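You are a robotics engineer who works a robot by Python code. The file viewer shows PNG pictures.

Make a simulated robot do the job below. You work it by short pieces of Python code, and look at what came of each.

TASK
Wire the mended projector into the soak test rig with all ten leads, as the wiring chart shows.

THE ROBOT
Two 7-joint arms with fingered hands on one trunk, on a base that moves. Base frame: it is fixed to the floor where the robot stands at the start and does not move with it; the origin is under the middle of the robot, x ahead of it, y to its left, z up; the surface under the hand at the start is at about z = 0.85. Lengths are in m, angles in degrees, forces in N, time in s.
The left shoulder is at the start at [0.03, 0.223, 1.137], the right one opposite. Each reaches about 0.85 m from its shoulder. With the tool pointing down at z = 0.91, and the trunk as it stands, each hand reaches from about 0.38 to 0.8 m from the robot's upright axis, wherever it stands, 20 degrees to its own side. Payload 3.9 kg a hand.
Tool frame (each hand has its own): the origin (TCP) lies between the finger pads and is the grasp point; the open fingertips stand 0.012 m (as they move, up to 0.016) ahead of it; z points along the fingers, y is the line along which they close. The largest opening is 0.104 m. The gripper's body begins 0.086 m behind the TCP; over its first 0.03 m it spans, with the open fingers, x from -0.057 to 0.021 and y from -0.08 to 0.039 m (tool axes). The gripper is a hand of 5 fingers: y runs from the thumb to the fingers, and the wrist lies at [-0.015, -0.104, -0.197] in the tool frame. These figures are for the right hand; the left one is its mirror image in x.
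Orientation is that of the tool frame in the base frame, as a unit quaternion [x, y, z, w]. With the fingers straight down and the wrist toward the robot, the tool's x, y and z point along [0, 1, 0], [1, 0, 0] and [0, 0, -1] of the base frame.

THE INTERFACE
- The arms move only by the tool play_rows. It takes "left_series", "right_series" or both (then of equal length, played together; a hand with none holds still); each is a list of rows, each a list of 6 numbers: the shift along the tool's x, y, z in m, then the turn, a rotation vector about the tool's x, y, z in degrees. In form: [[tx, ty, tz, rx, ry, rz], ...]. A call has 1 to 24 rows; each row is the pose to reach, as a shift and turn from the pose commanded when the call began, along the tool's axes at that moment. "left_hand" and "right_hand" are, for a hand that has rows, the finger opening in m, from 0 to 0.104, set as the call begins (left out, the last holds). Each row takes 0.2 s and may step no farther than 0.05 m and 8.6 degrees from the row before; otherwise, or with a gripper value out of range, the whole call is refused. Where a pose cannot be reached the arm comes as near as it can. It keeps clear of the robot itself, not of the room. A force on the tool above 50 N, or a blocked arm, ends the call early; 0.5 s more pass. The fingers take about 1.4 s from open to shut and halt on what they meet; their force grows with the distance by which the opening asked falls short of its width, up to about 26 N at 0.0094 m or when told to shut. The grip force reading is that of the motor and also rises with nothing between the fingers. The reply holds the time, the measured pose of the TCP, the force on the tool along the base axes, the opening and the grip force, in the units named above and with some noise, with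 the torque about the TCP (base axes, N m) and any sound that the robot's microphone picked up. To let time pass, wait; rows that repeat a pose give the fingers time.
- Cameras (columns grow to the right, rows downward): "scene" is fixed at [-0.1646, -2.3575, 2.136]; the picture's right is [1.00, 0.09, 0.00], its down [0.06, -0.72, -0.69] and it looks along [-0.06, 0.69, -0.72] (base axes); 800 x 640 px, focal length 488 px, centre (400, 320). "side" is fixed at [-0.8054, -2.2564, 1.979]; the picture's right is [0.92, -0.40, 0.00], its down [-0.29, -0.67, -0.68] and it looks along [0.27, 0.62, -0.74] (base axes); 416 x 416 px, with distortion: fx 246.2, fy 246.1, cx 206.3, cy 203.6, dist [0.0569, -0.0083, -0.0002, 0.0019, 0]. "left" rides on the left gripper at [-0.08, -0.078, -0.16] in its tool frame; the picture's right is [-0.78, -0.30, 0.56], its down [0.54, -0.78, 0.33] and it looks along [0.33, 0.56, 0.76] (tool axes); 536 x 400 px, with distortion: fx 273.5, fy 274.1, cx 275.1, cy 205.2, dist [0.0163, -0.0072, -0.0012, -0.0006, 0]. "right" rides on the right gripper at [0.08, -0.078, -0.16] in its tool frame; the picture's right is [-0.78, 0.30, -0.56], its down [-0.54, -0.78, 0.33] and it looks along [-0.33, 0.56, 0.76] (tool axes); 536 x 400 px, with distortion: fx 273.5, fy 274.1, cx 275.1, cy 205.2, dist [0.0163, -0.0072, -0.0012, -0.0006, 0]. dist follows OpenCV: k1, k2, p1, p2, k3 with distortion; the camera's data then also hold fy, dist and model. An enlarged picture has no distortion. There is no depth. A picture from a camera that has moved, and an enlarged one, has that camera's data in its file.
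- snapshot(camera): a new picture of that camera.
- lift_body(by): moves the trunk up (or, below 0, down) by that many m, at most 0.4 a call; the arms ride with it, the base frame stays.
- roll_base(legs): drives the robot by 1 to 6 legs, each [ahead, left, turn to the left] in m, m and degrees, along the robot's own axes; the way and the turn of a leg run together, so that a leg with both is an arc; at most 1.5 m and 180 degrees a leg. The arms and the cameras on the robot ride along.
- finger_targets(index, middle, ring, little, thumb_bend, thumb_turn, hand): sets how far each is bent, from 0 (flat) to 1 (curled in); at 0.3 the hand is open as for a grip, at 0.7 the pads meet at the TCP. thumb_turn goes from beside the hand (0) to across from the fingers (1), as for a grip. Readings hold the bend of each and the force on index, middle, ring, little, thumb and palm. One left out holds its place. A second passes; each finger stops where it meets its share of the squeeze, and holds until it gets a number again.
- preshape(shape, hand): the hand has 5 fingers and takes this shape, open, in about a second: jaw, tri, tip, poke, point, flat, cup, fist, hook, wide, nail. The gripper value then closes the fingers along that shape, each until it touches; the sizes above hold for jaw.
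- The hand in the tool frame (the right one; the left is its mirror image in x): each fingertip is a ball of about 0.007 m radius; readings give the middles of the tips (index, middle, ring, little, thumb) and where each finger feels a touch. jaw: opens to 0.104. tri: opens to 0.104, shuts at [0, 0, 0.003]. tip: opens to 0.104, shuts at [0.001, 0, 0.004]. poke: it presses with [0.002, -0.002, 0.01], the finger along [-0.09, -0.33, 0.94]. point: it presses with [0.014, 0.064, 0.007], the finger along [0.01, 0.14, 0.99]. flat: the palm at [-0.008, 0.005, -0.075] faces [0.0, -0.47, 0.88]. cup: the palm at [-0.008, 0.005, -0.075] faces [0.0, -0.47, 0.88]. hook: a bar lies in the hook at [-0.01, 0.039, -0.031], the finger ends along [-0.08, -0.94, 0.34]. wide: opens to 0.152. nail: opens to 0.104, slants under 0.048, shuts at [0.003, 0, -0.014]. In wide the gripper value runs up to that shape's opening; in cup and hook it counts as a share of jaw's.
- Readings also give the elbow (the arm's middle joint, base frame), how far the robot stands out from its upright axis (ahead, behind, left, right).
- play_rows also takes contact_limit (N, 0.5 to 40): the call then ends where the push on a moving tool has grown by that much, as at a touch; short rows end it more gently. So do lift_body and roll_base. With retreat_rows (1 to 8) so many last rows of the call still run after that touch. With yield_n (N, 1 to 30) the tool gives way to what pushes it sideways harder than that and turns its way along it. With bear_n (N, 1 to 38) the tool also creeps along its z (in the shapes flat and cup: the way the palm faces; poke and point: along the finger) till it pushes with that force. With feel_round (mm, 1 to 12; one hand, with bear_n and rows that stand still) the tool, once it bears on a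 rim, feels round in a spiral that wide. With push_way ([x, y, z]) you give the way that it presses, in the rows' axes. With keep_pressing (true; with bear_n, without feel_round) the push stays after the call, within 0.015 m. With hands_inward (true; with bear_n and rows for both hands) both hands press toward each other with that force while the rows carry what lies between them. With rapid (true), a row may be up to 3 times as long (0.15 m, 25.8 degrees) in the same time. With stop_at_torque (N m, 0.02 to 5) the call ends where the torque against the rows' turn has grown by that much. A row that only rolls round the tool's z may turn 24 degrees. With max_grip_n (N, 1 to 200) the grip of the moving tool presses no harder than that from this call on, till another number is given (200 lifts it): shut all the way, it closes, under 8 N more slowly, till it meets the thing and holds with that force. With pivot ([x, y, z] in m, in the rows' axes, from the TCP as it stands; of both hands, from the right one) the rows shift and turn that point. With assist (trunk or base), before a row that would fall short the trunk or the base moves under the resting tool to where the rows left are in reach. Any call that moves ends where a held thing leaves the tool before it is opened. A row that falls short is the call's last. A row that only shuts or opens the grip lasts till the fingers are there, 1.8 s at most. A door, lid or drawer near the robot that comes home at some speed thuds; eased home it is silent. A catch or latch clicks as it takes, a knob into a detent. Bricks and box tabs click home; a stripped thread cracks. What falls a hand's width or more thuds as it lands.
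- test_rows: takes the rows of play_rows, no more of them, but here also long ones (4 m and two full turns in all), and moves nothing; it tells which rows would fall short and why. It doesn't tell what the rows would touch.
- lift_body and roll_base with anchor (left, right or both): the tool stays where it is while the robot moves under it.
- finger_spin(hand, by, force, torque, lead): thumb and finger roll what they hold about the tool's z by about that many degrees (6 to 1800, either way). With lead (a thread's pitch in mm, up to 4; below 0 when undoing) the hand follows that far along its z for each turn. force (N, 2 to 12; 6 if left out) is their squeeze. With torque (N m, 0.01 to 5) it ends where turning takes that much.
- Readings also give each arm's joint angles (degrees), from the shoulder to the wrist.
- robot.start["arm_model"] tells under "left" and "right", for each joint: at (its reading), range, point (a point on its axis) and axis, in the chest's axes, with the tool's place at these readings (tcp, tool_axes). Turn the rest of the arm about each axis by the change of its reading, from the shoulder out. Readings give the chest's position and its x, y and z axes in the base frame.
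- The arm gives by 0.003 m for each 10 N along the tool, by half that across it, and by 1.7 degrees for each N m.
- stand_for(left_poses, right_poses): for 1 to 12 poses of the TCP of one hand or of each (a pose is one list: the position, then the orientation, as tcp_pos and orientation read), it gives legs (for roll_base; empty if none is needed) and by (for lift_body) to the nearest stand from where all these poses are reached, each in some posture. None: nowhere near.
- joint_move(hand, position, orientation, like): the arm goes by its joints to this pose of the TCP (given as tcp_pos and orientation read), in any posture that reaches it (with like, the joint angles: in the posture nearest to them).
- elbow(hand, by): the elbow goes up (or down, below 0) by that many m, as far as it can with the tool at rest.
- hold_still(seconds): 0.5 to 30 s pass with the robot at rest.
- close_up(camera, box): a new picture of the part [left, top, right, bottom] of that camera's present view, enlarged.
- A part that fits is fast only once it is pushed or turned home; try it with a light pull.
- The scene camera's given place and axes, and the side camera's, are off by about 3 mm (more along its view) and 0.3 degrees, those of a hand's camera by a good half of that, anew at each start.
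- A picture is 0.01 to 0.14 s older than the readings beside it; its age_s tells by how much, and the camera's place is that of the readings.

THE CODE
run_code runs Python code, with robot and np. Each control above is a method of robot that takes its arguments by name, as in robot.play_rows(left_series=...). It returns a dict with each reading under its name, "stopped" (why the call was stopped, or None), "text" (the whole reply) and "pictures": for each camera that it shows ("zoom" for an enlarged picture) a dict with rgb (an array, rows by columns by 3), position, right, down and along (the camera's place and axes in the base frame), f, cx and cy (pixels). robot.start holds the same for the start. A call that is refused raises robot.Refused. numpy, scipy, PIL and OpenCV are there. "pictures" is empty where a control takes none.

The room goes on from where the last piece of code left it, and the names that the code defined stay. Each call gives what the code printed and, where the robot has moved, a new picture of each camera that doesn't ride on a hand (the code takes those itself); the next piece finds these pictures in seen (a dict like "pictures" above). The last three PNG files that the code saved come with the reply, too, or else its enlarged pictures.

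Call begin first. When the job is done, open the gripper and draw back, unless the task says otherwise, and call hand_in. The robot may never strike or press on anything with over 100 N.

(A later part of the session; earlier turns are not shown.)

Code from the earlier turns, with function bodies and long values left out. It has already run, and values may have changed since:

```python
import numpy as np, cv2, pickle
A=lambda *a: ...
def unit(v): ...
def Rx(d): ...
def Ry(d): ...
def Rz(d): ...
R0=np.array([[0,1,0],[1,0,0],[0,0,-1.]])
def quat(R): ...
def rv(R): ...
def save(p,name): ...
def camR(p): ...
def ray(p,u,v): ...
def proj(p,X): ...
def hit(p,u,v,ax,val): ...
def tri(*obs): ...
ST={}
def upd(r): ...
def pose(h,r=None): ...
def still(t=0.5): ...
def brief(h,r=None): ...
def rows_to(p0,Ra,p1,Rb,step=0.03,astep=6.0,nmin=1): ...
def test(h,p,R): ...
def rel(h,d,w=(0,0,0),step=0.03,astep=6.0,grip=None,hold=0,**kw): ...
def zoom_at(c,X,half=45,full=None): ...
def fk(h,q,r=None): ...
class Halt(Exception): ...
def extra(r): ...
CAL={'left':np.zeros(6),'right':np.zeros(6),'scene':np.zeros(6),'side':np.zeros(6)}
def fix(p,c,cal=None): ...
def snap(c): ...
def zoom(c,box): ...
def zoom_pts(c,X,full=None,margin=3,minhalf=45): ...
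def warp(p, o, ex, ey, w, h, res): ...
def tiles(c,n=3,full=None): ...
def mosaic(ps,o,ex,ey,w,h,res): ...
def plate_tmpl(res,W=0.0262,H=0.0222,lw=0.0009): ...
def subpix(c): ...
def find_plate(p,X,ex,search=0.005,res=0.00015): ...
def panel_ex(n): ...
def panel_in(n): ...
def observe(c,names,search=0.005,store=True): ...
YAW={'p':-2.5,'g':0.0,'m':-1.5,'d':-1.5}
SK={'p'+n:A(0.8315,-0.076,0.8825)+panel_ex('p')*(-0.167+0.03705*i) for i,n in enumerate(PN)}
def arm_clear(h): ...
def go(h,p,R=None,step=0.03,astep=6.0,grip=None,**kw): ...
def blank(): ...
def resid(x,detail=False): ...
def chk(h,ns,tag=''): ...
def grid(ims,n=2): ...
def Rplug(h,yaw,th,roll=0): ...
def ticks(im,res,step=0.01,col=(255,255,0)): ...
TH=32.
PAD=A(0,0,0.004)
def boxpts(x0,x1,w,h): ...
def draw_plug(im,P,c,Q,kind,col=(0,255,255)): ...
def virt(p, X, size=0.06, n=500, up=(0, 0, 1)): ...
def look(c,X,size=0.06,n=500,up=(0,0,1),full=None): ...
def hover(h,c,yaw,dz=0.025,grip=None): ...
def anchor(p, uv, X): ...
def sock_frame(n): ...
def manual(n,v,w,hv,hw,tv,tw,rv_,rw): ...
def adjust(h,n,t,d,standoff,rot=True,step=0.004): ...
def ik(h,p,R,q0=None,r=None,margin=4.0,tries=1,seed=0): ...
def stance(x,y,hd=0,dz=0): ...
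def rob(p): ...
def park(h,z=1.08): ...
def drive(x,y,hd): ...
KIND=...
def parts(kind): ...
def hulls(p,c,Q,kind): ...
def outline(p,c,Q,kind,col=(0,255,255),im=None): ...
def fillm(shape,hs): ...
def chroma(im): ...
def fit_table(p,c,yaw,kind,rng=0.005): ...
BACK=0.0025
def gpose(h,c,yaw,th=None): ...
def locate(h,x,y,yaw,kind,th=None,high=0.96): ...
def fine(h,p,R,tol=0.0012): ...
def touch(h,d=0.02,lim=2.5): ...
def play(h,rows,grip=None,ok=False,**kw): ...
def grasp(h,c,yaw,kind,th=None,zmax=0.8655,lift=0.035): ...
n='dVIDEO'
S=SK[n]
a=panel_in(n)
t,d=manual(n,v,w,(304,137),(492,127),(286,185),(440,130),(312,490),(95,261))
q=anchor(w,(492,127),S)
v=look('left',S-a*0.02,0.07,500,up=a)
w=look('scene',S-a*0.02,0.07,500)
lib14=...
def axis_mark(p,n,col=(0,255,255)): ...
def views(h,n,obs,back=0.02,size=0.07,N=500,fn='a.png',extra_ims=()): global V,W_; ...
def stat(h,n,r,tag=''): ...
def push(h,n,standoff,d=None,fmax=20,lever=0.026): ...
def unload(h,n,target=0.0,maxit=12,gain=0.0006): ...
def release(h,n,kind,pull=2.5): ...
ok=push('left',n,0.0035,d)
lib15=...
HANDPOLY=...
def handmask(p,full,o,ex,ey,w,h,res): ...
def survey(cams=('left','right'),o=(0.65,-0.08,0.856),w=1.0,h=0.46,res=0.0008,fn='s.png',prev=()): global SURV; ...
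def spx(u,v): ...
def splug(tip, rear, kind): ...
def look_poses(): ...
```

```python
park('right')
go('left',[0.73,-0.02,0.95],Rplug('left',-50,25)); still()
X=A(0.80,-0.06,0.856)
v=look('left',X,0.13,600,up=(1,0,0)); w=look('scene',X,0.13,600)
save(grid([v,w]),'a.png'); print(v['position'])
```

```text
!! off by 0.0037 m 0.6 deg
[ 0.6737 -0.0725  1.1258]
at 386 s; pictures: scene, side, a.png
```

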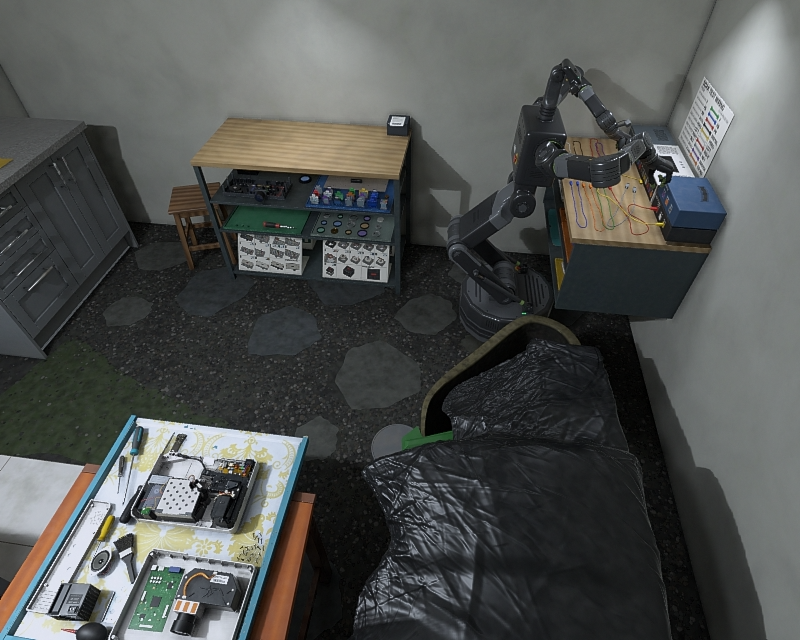

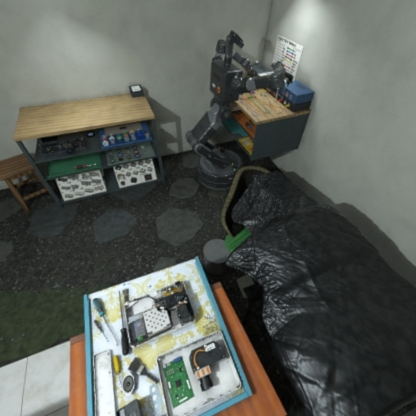

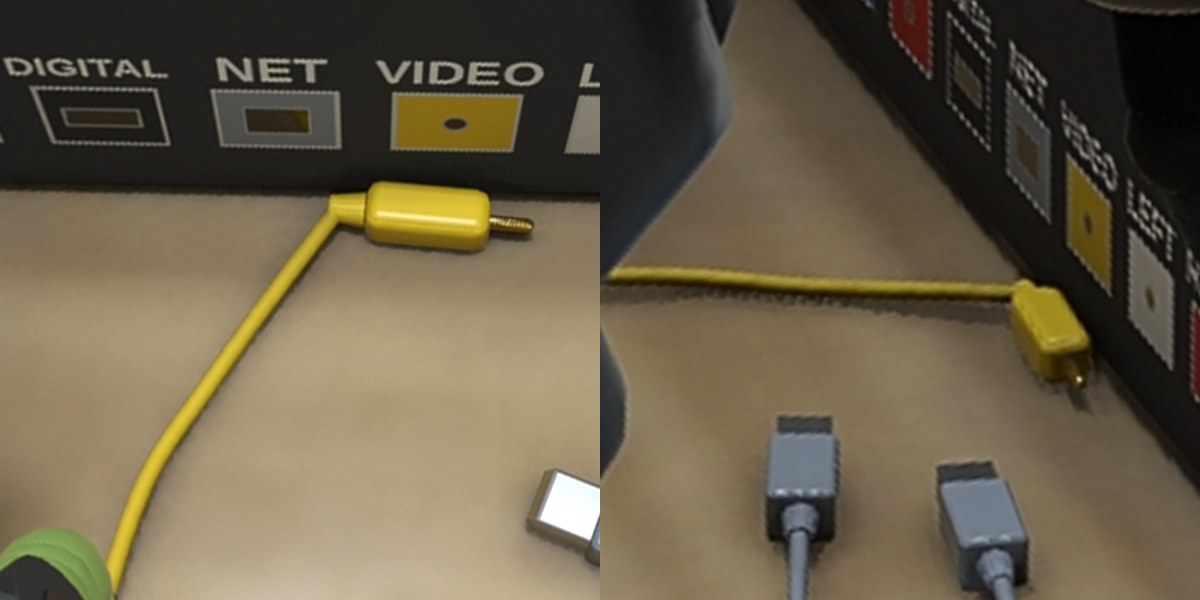

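```python
print(hit(v,333,212,2,0.856),hit(v,270,300,2,0.855),hit(v,210,385,2,0.854),hit(w,420,290,2,0.856))
c=hit(v,268,303,2,0.855); yaw=-25
R=Rplug('left',yaw,TH); g=c-R@PAD; g[2]=0.863
go('left',g+A(-0.01,0,0.04),R,grip=0.016); go('left',g+A(0,0,0.014),R,step=0.008); fine('left',g+A(0,0,0.014),R)
touch('left'); brief('left')
v1=look('left',c,0.08,400,up=Rz(yaw)@A(1,0,0))
play('left',[[0]*6]*4,0.0,max_grip_n=8); brief('left')
v2=look('left',c,0.08,400,up=Rz(yaw)@A(1,0,0))
rel('left',[0,0,0.006],step=0.003,ok=True); rel('left',[-0.02,0.012,0.0],step=0.005,ok=True); brief('left')
v3=look('left',c,0.08,400,up=Rz(yaw)@A(1,0,0))
save(grid([v1,v2,v3],3),'a.png')
```

```text
[ 0.8214 -0.0675  0.856 ] [ 0.8005 -0.0535  0.855 ] [ 0.7813 -0.0408  0.854 ] [ 0.8259 -0.066   0.856 ]
left p [ 0.7973 -0.0528  0.863 ] rot [-28.8 -18.3  63.2] F [-0.1, 0.1, 1.5] T [-0.01, 0.03, -0.01] gap 0.0131 gf 0.0 ff [0.0, 0.1, 0.0, 0.1, 0.5, 0.0] stop stopped in row 11 (left hand): the force on the tool changed by as much as was asked; the commanded pose now lies on the row's line, as far along as the tool got
left p [ 0.7974 -0.0531  0.8631] rot [-28.8 -18.3  63.2] F [-0.2, -1.0, 0.6] T [0.01, 0.02, 0.01] gap 0.0 gf 3.5 ff [0.0, 0.0, 0.0, 0.1, 0.0, 0.0] stop None
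left p [ 0.7762 -0.0404  0.8697] rot [-28.8 -18.3  63.2] F [0.0, -0.6, 0.0] T [-0.02, 0.02, 0.01] gap 0.0 gf 7.8 ff [0.1, 0.0, 0.1, 0.1, 0.1, 0.0] stop None
at 399 s; pictures: scene, side, a.png
```

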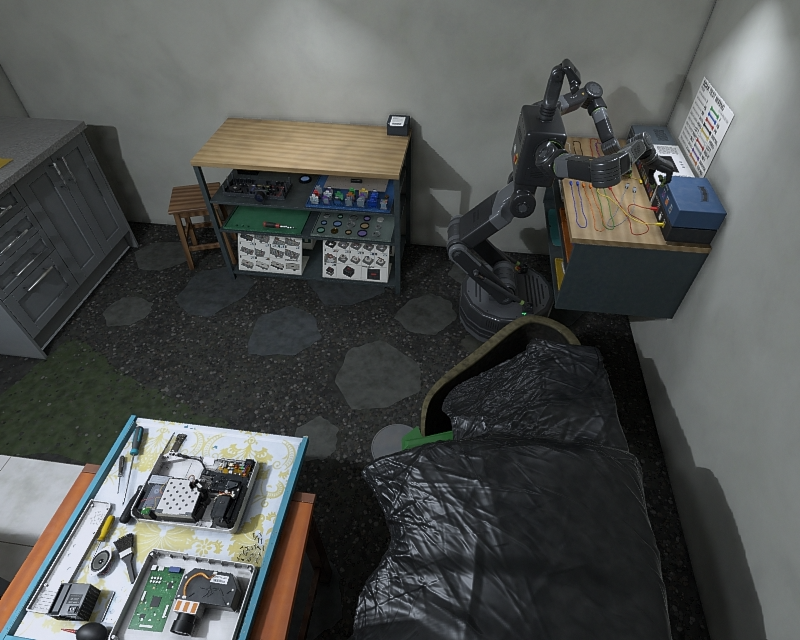

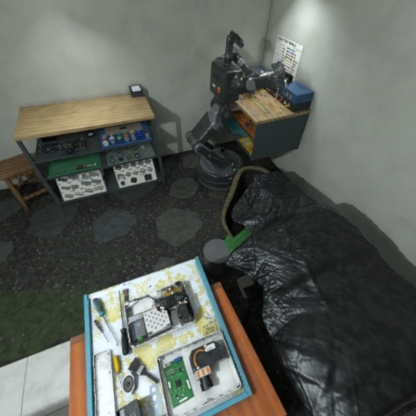

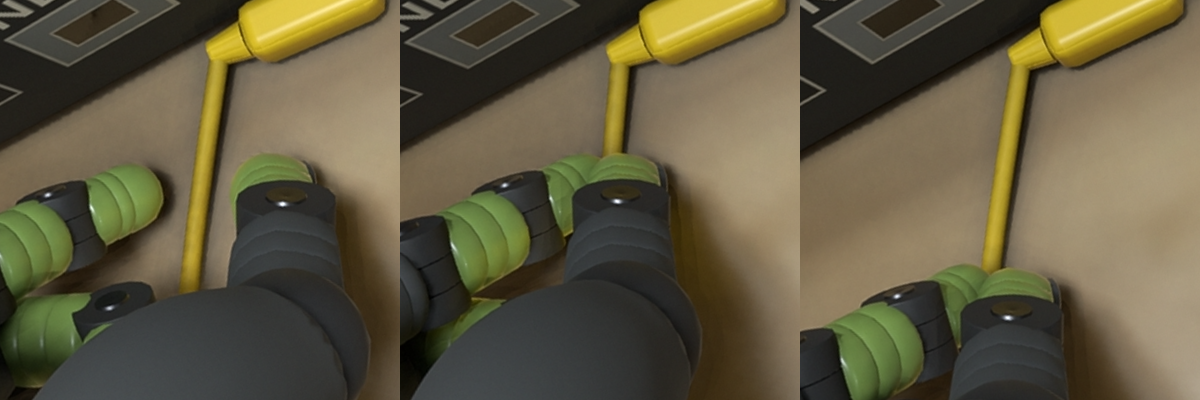

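```python
cpl=(hit(v,333,212,2,0.856)+hit(v,533,226,2,0.856))/2; print(cpl)
n='pVIDEO'; a=panel_in(n); F=sock_frame(n)
cpl=cpl+F@A(0,0.001,0)
R=Rplug('left',YAW['p'],35)
base=cpl+a*((SK[n]-cpl)@a); base[2]=0.888
rel('left',[0,0,0.03],step=0.01)
go('left',base-a*0.03,R,step=0.015); go('left',base-a*0.018,R,step=0.005)
r=rel('left',a*0.014,step=0.001,contact_limit=2,ok=True); stat('left',n,r,'panel')
rel('left',-a*0.002,step=0.001,hold=1); stat('left',n,still(),'off')
r=touch('left',0.02,2.5); stat('left',n,still(),'top')
v1=look('left',cpl,0.08,400,up=a); w1=look('scene',cpl,0.08,400)
r=rel('left',-a*0.012,step=0.002,hold=2,ok=True); stat('left',n,r,'drag')
v2=look('left',cpl,0.08,400,up=a); w2=look('scene',cpl,0.08,400)
save(grid([v1,w1,v2,w2],4),'a.png')
```

```text
[ 0.8191 -0.0895  0.856 ]
   panel [-8.9  4.3  5.5] F [0.1 0.4 0. ] grip 0.1 0.0
   off [-10.6   3.    6. ] F [ 0.1 -0.2 -0.4] grip 0.0 0.0
   top [-11.1   4.   -6.8] F [-0.5 -0.3  1.7] grip 0.0 0.0
   drag [-21.4   2.6  -7.1] F [0.2 0.4 0.1] grip 0.1 0.0
at 419 s; pictures: scene, side, a.png
```

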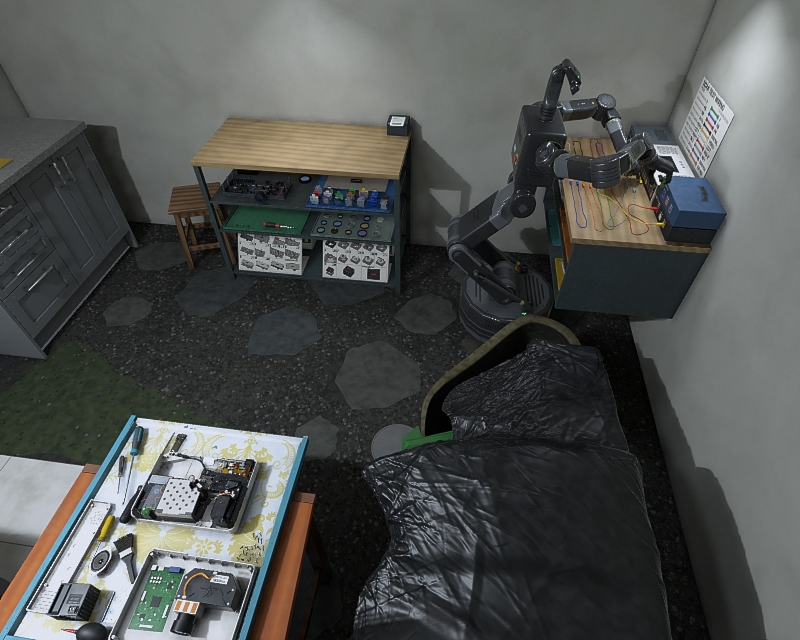

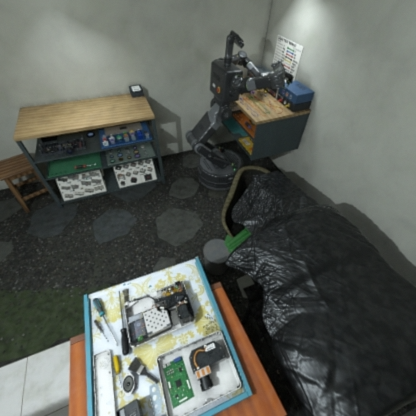

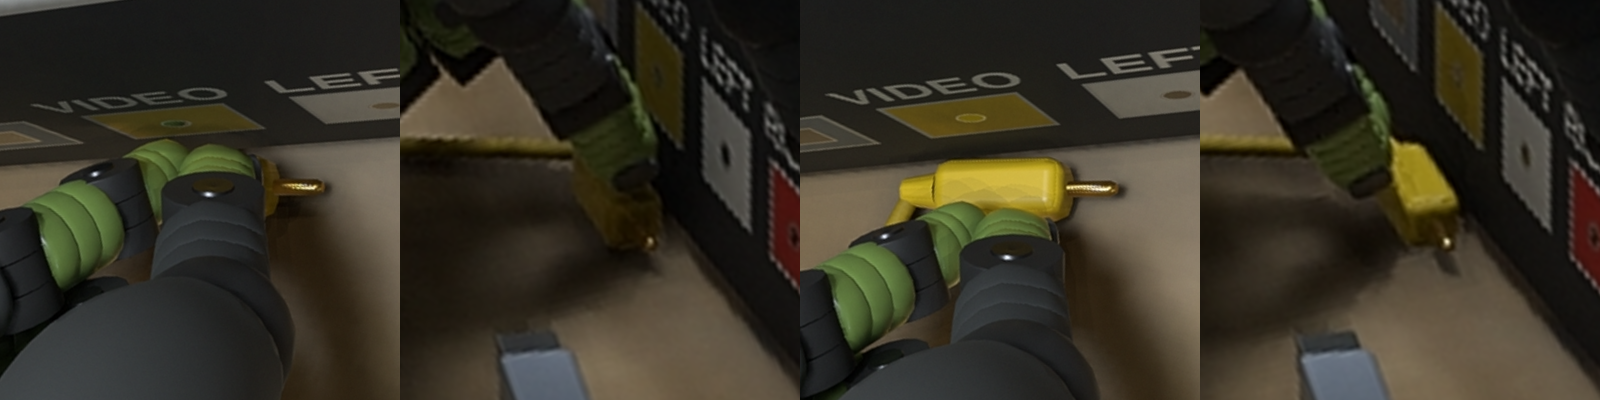

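```python
rel('left',[-0.03,0,0.06],step=0.015)
r=upd(robot.preshape(shape='poke',hand='left')); print(r['left_fingertips'],r['left_bend'])
R=Rz(YAW['p'])@Ry(-28)@R0
tipc=A(r['left_fingertips'][0]); print((R@np.array(r['left_fingertips']).T).T)
go('left',base-a*0.04+A(0,0,0.04)-R@tipc,R); print(ST['left_joint angles'],arm_clear('left'))
go('left',base-a*0.018-A(0,0,0.006)-R@tipc,R,step=0.008); still()
w1=look('scene',cpl+A(-0.02,0,0.02),0.12,500); v1=look('left',cpl,0.12,500,up=a)
save(grid([v1,w1]),'a.png')
```

```text
[[-0.0018, 0.0042, 0.0038], [0.0087, -0.0035, -0.0435], [0.0254, -0.0066, -0.0522], [0.0392, -0.0078, -0.0567], [-0.0099, -0.0005, -0.0401]] [0.69, 0.91, 0.93, 0.92, 1.0, 0.95]
[[ 0.0054 -0.0021 -0.0014]
 [-0.0231  0.0099  0.0368]
 [-0.029   0.0269  0.043 ]
 [-0.0315  0.0408  0.0464]
 [-0.0197 -0.0089  0.0352]]
  >> left hand out of reach, approached as far as the arm can: row 1 (row 1: joint 3, 5 at its end (1 is at the shoulder); short by 0.004 m and 6.0 degrees)
Traceback (most recent call last):
  File "code58", line 6, in <module>
    go('left',base-a*0.04+A(0,0,0.04)-R@tipc,R); print(ST['left_joint angles'],arm_clear('left'))
    ~~^^^^^^^^^^^^^^^^^^^^^^^^^^^^^^^^^^^^^^^^^
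Halt: out of reach
at 429 s; pictures: scene, side
```

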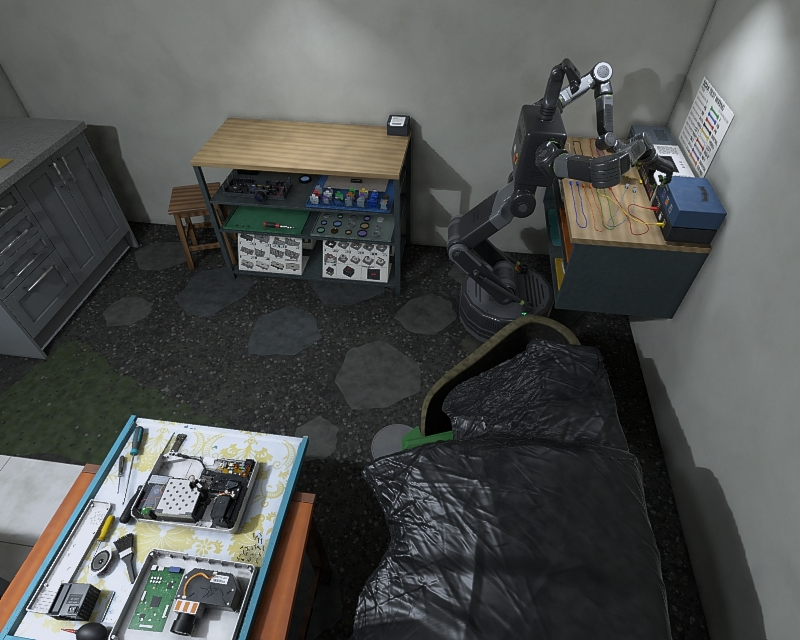

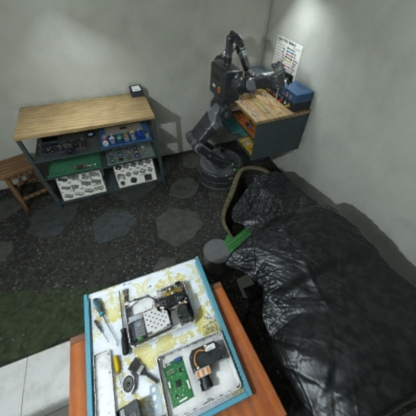

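```python
brief('left'); print(ST['left_joint angles'],ST['left_elbow'])
for yw in [0,-20,20]:
  for pt in [15,25]:
    for th in [0,20]:
        R=Rz(YAW['p']+yw)@Ry(-pt)@Rplug('left',-90,th)
        e,q=ik('left',base-a*0.008-A(0,0,0.015)-R@tipc,R,margin=8); print(yw,pt,th,round(e,1),np.round(q),np.round(R@A(0.09,-0.33,0.94),2))
```

```text
left p [ 0.7815 -0.0877  0.9315] rot [ -3.9 -28.1   8.6] F [0.2, 0.2, -0.9] T [0.03, 0.01, -0.03] gap 0.0 gf 0.1 ff [0.0, 0.0, 0.1, 0.0, 0.0, 0.1] stop None
[121.9, 30.4, -146.4, 123.5, -164.0, 68.8, -41.0] [0.5373, 0.1212, 1.277]
0 15 0 0.0 [ 113.   34. -139.  108. -155.   47.  -67.] [-0.07  0.09 -0.99]
0 15 20 0.0 [  92.   53. -113.  104. -156.   30.  -82.] [-0.09 -0.23 -0.97]
0 25 0 25.3 [ 105.   39. -127.  108. -156.   55.  -76.] [ 0.1   0.09 -0.99]
0 25 20 0.0 [  34.   46.  -41.  107. -156.   40. -127.] [ 0.08 -0.24 -0.97]
-20 15 0 0.0 [ 108.   45. -132.  104. -156.   26.  -91.] [-0.03  0.11 -0.99]
-20 15 20 0.0 [ 107.   47. -135.   93. -156.   -2.  -83.] [-0.17 -0.19 -0.97]
-20 25 0 0.0 [  56.   54.  -68.  107. -156.   36. -129.] [ 0.13  0.04 -0.99]
-20 25 20 0.0 [  86.   56. -109.   96. -156.    2. -101.] [-0.01 -0.25 -0.97]
20 15 0 0.0 [ 113.   24. -139.  106. -141.   63.  -55.] [-0.1   0.06 -0.99]
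20 15 20 8.8 [  94.   46. -114.  109. -156.   55.  -64.] [-0.01 -0.25 -0.97]
20 25 0 0.0 [ 109.   23. -139.  109. -154.   74.  -48.] [ 0.07  0.11 -0.99]
20 25 20 33.3 [ 112.   31. -139.  109. -156.   58.  -42.] [ 0.15 -0.2  -0.97]
at 429 s; pictures: none, as the robot has not moved
```

```python
R=Rz(YAW['p']+5)@Ry(-5)@R0
go('left',[0.72,-0.085,0.95],R); print(ST['left_joint angles'])
r=upd(robot.preshape(shape='point',hand='left')); tipc=A(r['left_fingertips'][0]); print((R@np.array(r['left_fingertips']).T).T)
b2=base.copy(); b2[2]=0.876
go('left',b2-a*0.03+A(0,0,0.01)-R@tipc,R,step=0.015); go('left',b2-a*0.016-R@tipc,R,step=0.005); print(ST['left_joint angles'],arm_clear('left'))
r=rel('left',a*0.014,step=0.001,contact_limit=2,ok=True); p,Ra=pose('left'); print('ball',np.round(F.T@(p+Ra@tipc-SK[n])*1000,1),r['stopped'])
rel('left',-a*0.0015,step=0.001,hold=1)
r=touch('left',0.02,3); r=still(); p,Ra=pose('left'); print('ball',np.round(F.T@(p+Ra@tipc-SK[n])*1000,1),r['left_mean force'],r['left_finger forces'])
v1=look('left',cpl,0.08,400,up=a); w1=look('scene',cpl,0.08,400)
r=rel('left',-a*0.012,step=0.002,hold=2,ok=True); stat('left',n,r,'drag')
v2=look('left',cpl,0.08,400,up=a); w2=look('scene',cpl,0.08,400)
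save(grid([v1,w1,v2,w2],4),'a.png')
```

```text
[127.4, 42.6, -133.4, 126.2, -128.5, 58.4, -80.3]
[[ 0.0641 -0.0124  0.0048]
 [-0.0124  0.008   0.051 ]
 [-0.0167  0.0252  0.0593]
 [-0.0165  0.0368  0.0596]
 [ 0.0304 -0.0178  0.0296]]
[106.6, 44.7, -125.0, 117.7, -141.8, 59.8, -81.9] {'stack': 0.271, 'proj': 0.171, 'table': 0.168, 'lwall': 0.232, 'fwall': 0.359}
ball [-2.9  4.2 -6.2] None
ball [ -3.9   3.5 -15.3] [-2.45, -0.44, 1.42] [3.9, 0.0, 0.0, 0.0, 0.0, 0.1]
   drag [-80.7  13.4 -21. ] F [-0.   0.2  1.6] grip 1.5 0.0
at 444 s; pictures: scene, side, a.png
```

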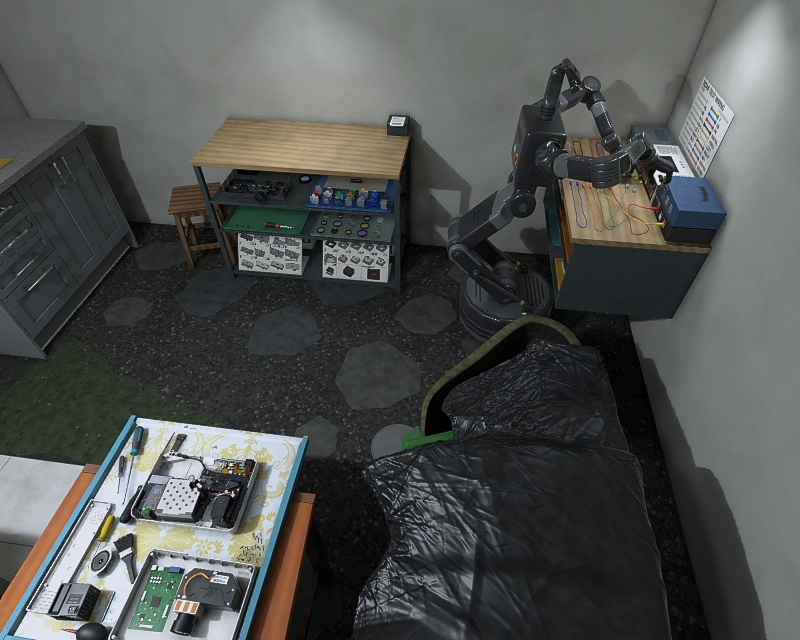

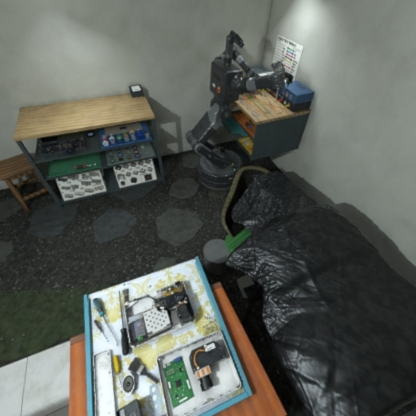

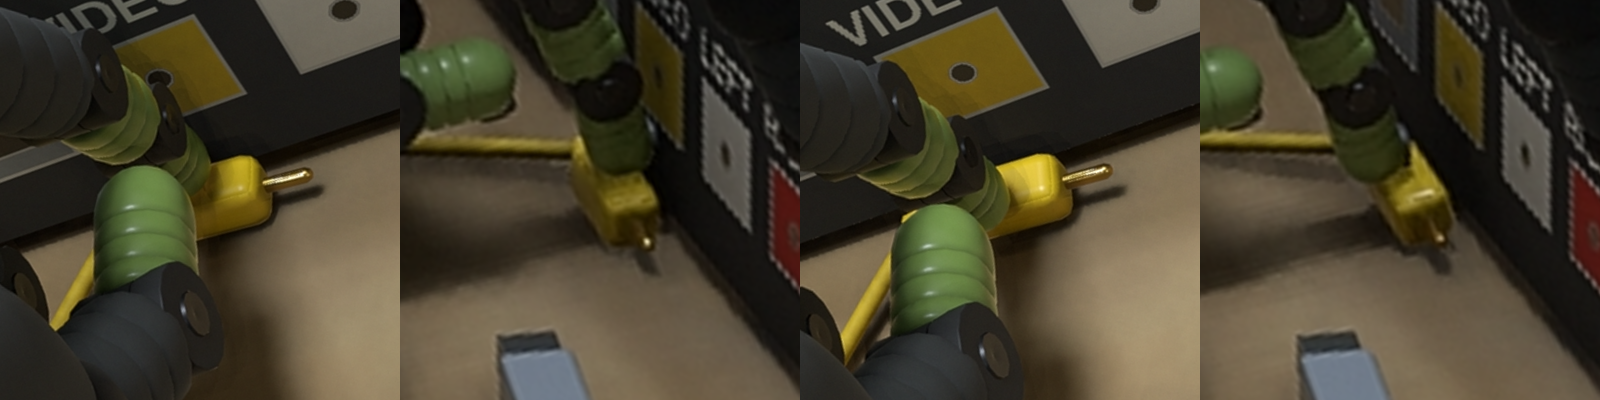

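```python
rel('left',[0,0,0.012],step=0.004)
tb=A(0.797,-0.068,0.872)
go('left',tb+A(0,0,0.006)-R@tipc,R,step=0.008)
r=touch('left',0.03,2.0); p,Ra=pose('left'); print('ball',p+Ra@tipc,r['left_finger forces'])
rel('left',[0,0,0.0005])
X=A(0.79,-0.055,0.856); ims=[look('scene',X,0.12,400)]
for i in range(3):
    r=rel('left',[-0.004,0.014,0],step=0.003,hold=2,ok=True); print(r['left_mean force'],r['left_finger forces'])
    ims.append(look('scene',X,0.12,400))
save(grid(ims,4),'a.png'); save(look('left',X,0.12,500,up=a),'b.png')
```

```text
ball [ 0.7969 -0.0677  0.854 ] [1.8, 0.0, 0.0, 0.0, 0.0, 0.0]
[-0.3, -0.06, 0.44] [1.3, 0.0, 0.0, 0.0, 0.1, 0.1]
[-0.03, -0.55, 1.4] [1.1, 0.0, 0.0, 0.0, 0.0, 0.0]
[-0.13, -0.58, 1.02] [0.7, 0.0, 0.0, 0.1, 0.1, 0.0]
at 455 s; pictures: scene, side, a.png, b.png
```

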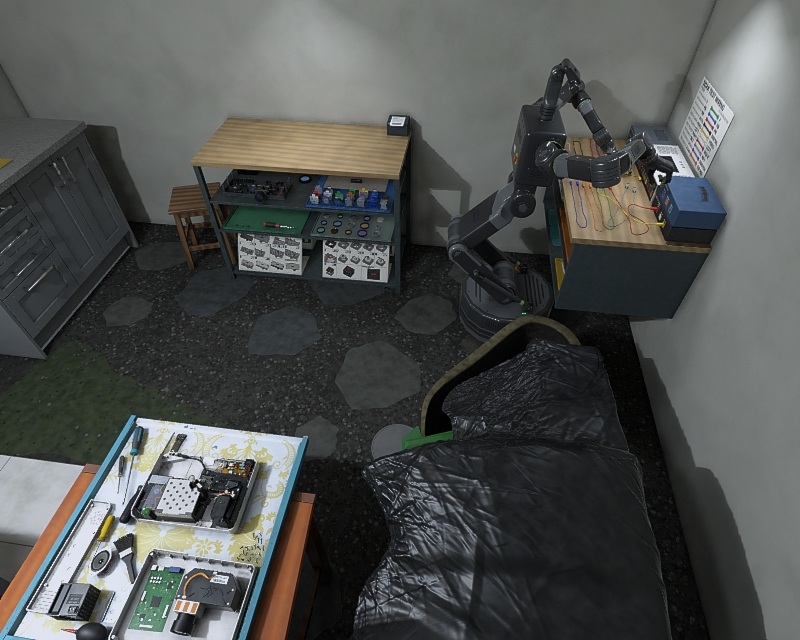

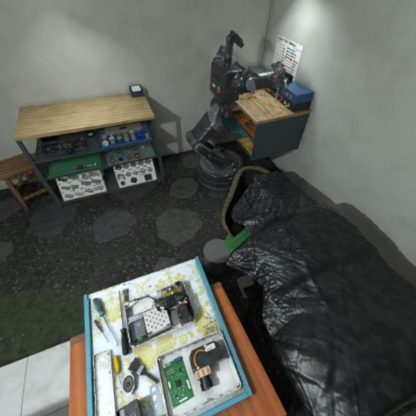

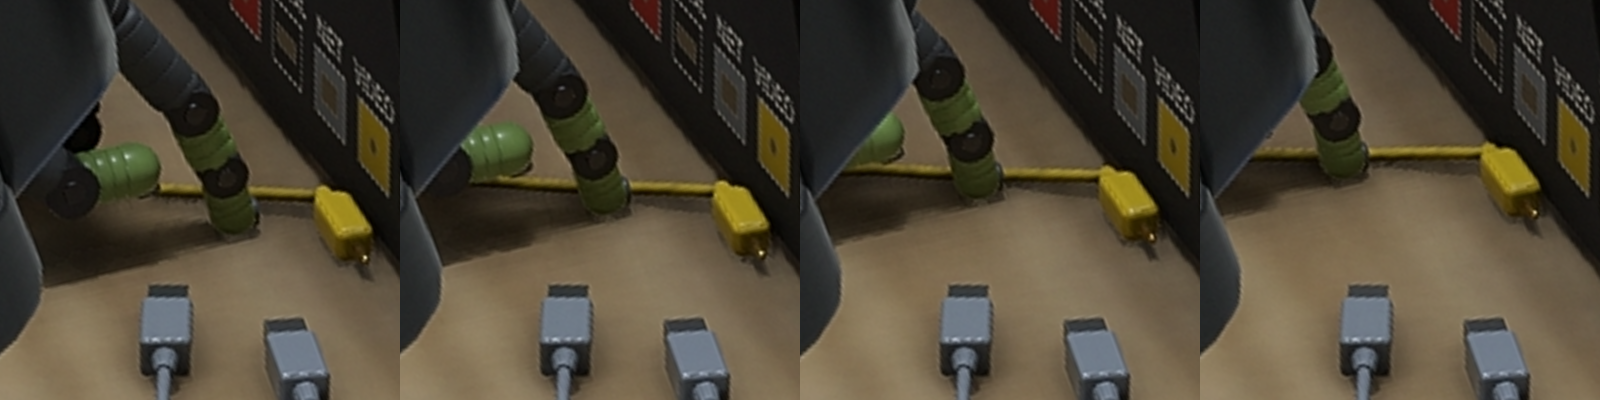

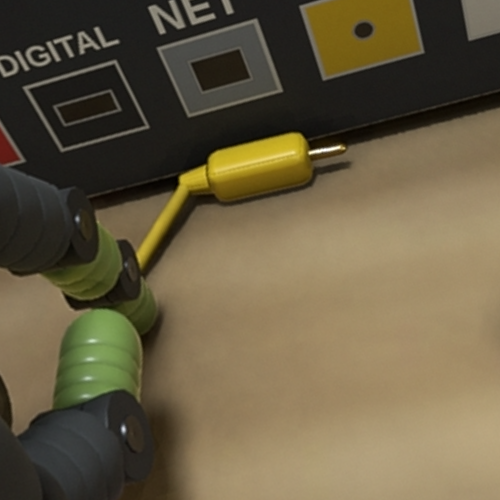

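```python
X=A(0.785,-0.02,0.856); ims=[]
for i in range(3):
    r=rel('left',[-0.014,0.02,0.0002],step=0.004,hold=2,ok=True); print(r['left_mean force'],r['left_finger forces'])
    ims.append(look('left',X,0.14,400,up=a))
ims.append(look('scene',X,0.14,400))
save(grid(ims,4),'a.png')
```

```text
[0.08, 0.43, 0.08] [0.1, 0.0, 0.0, 0.0, 0.0, 0.0]
[0.03, -0.18, 0.53] [0.3, 0.1, 0.1, 0.1, 0.0, 0.0]
[0.5, 0.22, 0.3] [0.2, 0.0, 0.0, 0.1, 0.1, 0.0]
at 462 s; pictures: scene, side, a.png
```

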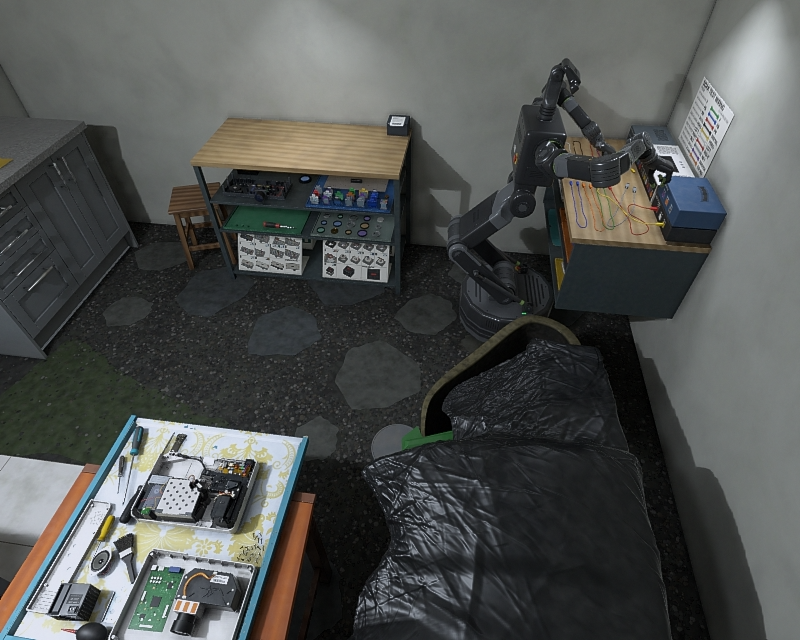

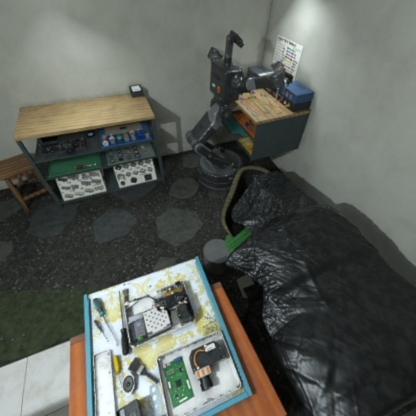

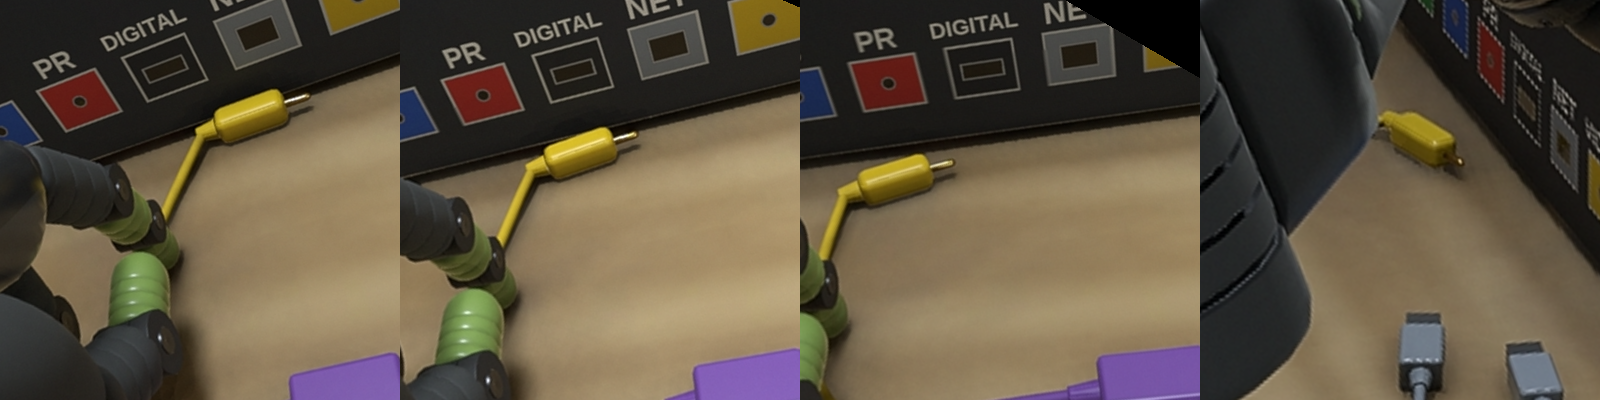

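```python
r=rel('left',[-0.025,0.035,0.0002],step=0.004,hold=2,ok=True); print(r['left_mean force'],r['left_finger forces'])
rel('left',[0.002,-0.006,0.0],step=0.004); rel('left',[0,0,0.05],step=0.01)
go('left',[0.70,0.10,1.0],Rplug('left',-80,20)); upd(robot.preshape(shape='tip',hand='left')); play('left',[[0]*6],0.021); still()
survey(cams=('left',),o=(0.70,-0.02,0.856),w=0.5,h=0.32,res=0.0005);
```

```text
[-0.24, -0.31, 0.6] [0.3, 0.1, 0.0, 0.0, 0.0, 0.0]
at 473 s; pictures: scene, side, s.png
```

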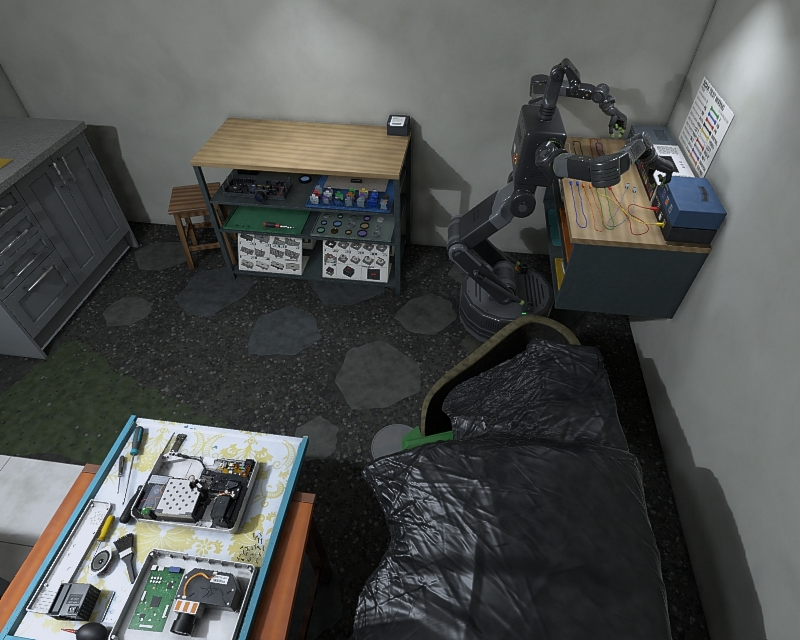

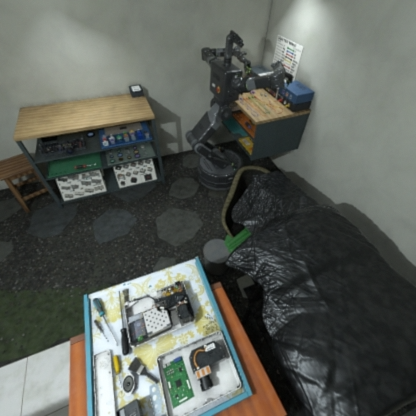

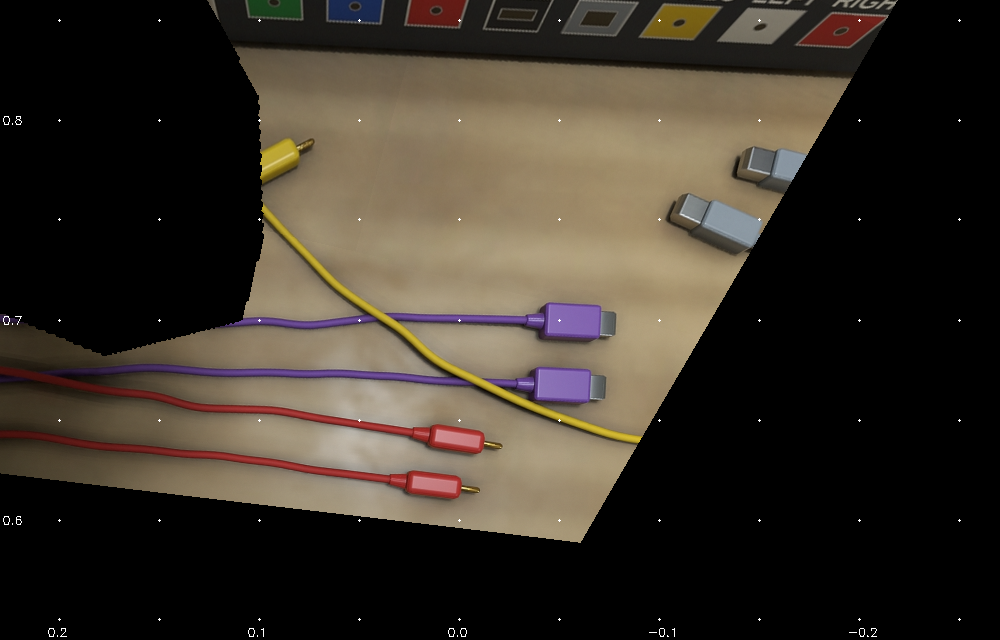

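```python
c,yaw,sc,im=locate('left',0.779,0.093,-60,'rca'); save(grid([im,look('left',c,0.14,400,up=(1,0,0))]),'a.png'); print(ST['left_joint angles'],arm_clear('left'))
```

```text
!! off by 0.0036 m 0.4 deg
located [0.7774 0.0937 0.856 ] yaw -62.2 score 0.80
[96.3, 78.6, -111.8, 111.1, -133.6, 35.0, -81.6] {'stack': 0.455, 'proj': 0.182, 'table': 0.172, 'lwall': 0.131, 'fwall': 0.369}
at 476 s; pictures: scene, side, a.png
```

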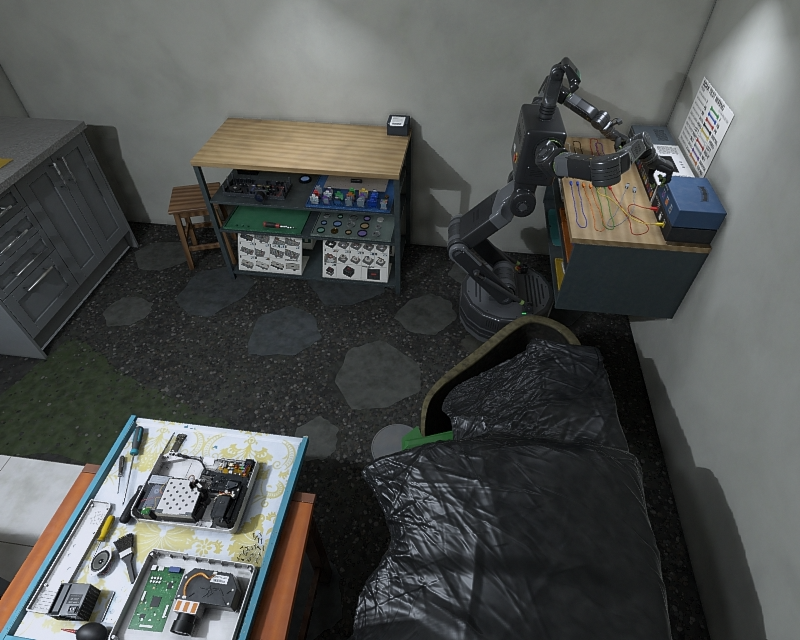

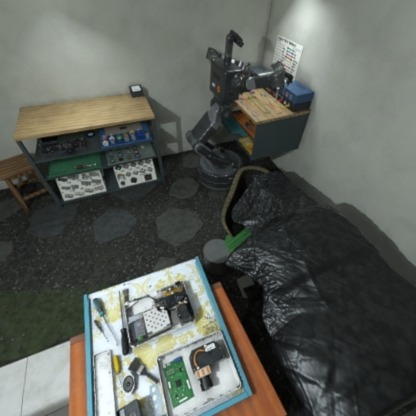

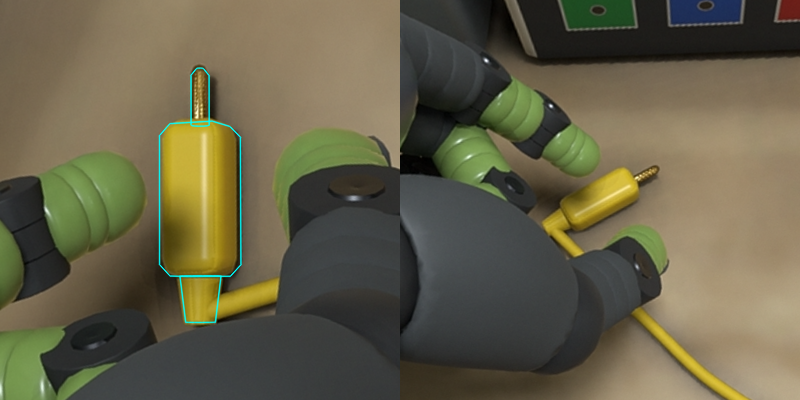

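```python
lib16=r'''
def observer(h,n,z=0.97,dy=0.24,x=0.72,psi=70):
    s=1 if h=='left' else -1; S=SK[n]
    R=Rz(-s*psi)@Ry(-30)@R0; p=A(x,S[1]+s*dy,z)
    t=test(h,p,R).split('\n')[0]
    if 'every row' not in t: print('observer:',t); raise Halt('observer pose')
    p0,_=pose(h)
    if p0[2]<z-0.01: go(h,[p0[0],p0[1],z])
    go(h,p+A(0,0,0.02),R); go(h,p,R)
def present(h,n,kind,th=None,dyaw=None,standoff=0.012,high=0.95):
    S=SK[n]; a=panel_in(n); L=KIND[kind]; s=1 if h=='left' else -1
    R=Rplug(h,YAW[n[0]]+(s*3 if dyaw is None else dyaw),TH if th is None else th)
    g=S-a*(standoff+L[3]+L[0]/2+BACK+0.002)+A(0,0,0.007)
    go(h,g-a*0.03+A(0,0,max(0.02,high-S[2])),R); go(h,g-a*0.012+A(0,0,0.008),R,step=0.02); go(h,g,R,step=0.005)
    play(h,[[0]*6]*6); still(); print('presented',ST[h+'_joint angles'],ST[h+'_finger forces'][0],ST[h+'_finger_gap'])
'''
open('lib16.py','w').write(lib16); exec(lib16)
ims=grasp('left',c,yaw,'rca')
n='pVIDEO'
go('left',[0.76,0.04,0.94],Rplug('left',-30,TH))
present('left',n,'rca',high=0.92)
observer('right',n); still(); print(arm_clear('right'))
views('left',n,'right',0.025,0.075);
```

```text
touch z 0.8618 err mm [-1.4  0.9] dyaw 0.4 score 0.80 ff [0.1, 0.0, 0.0, 0.0, 0.6, 0.1]
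  again z 0.8634
held gap 0.0068 ff [11.0, 0.0, 0.0, 0.0, 11.1, 0.1] None
  !! off by 0.0033 m 0.4 deg
presented [97.4, 21.9, -115.5, 98.8, -123.1, 99.4, 2.1] 10.8 0.007
{'stack': 0.139, 'proj': 0.259, 'table': 0.218, 'lwall': 0.884, 'fwall': 0.336}
at 506 s; pictures: scene, side, a.png
```

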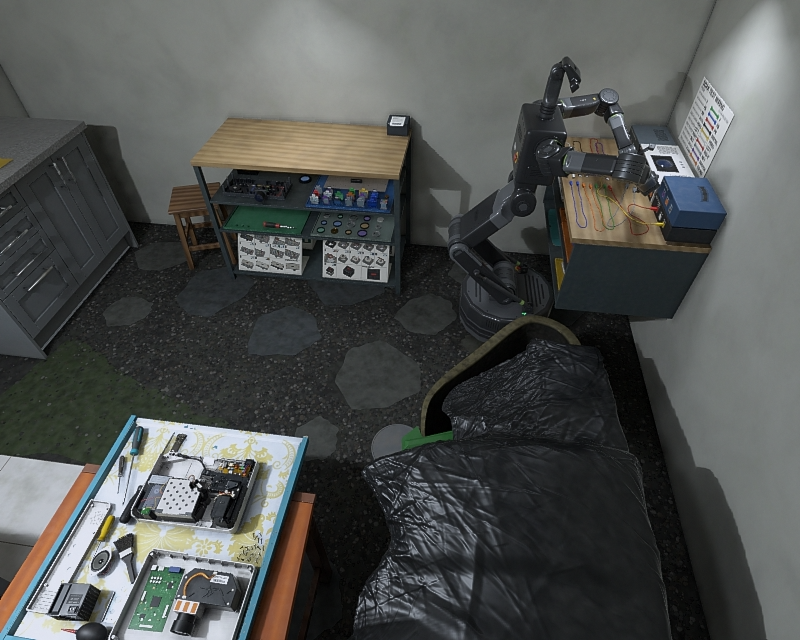

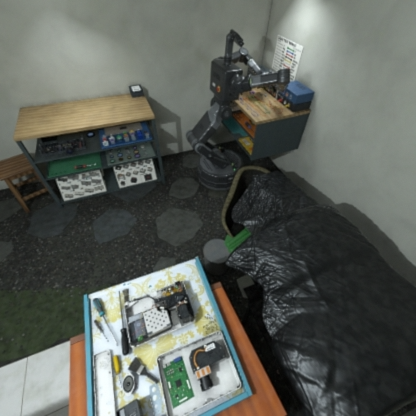

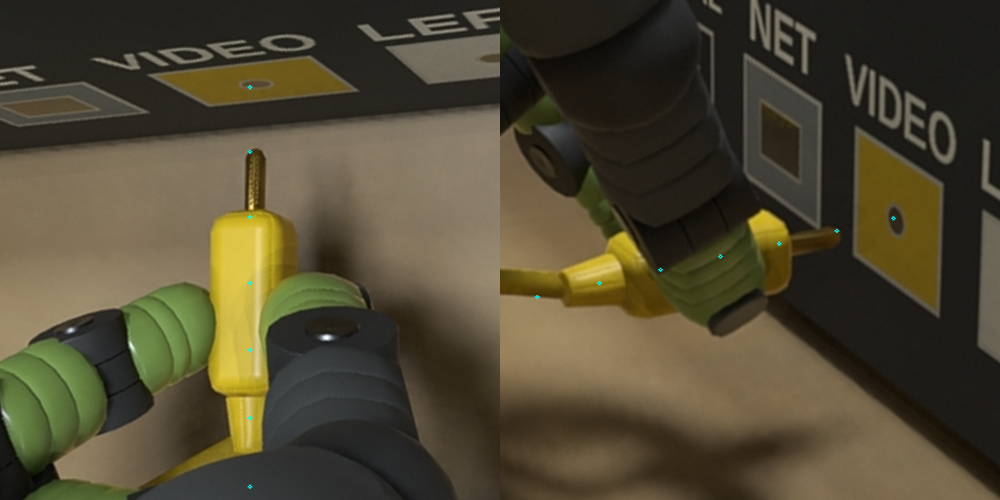

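```python
t,d=manual(n,V,W_,(256,85),(396,221),(256,149),(341,234),(249,440),(66,288))
adjust('left',n,t,d,0.003,rot=False); still(); views('left',n,'right',0.018,0.06);
```

```text
tip offset mm [-9.82  0.01 -0.12] err [0.09, 0.09] yaw -1.2 pitch up -0.8
at 507 s; pictures: scene, side, a.png
```

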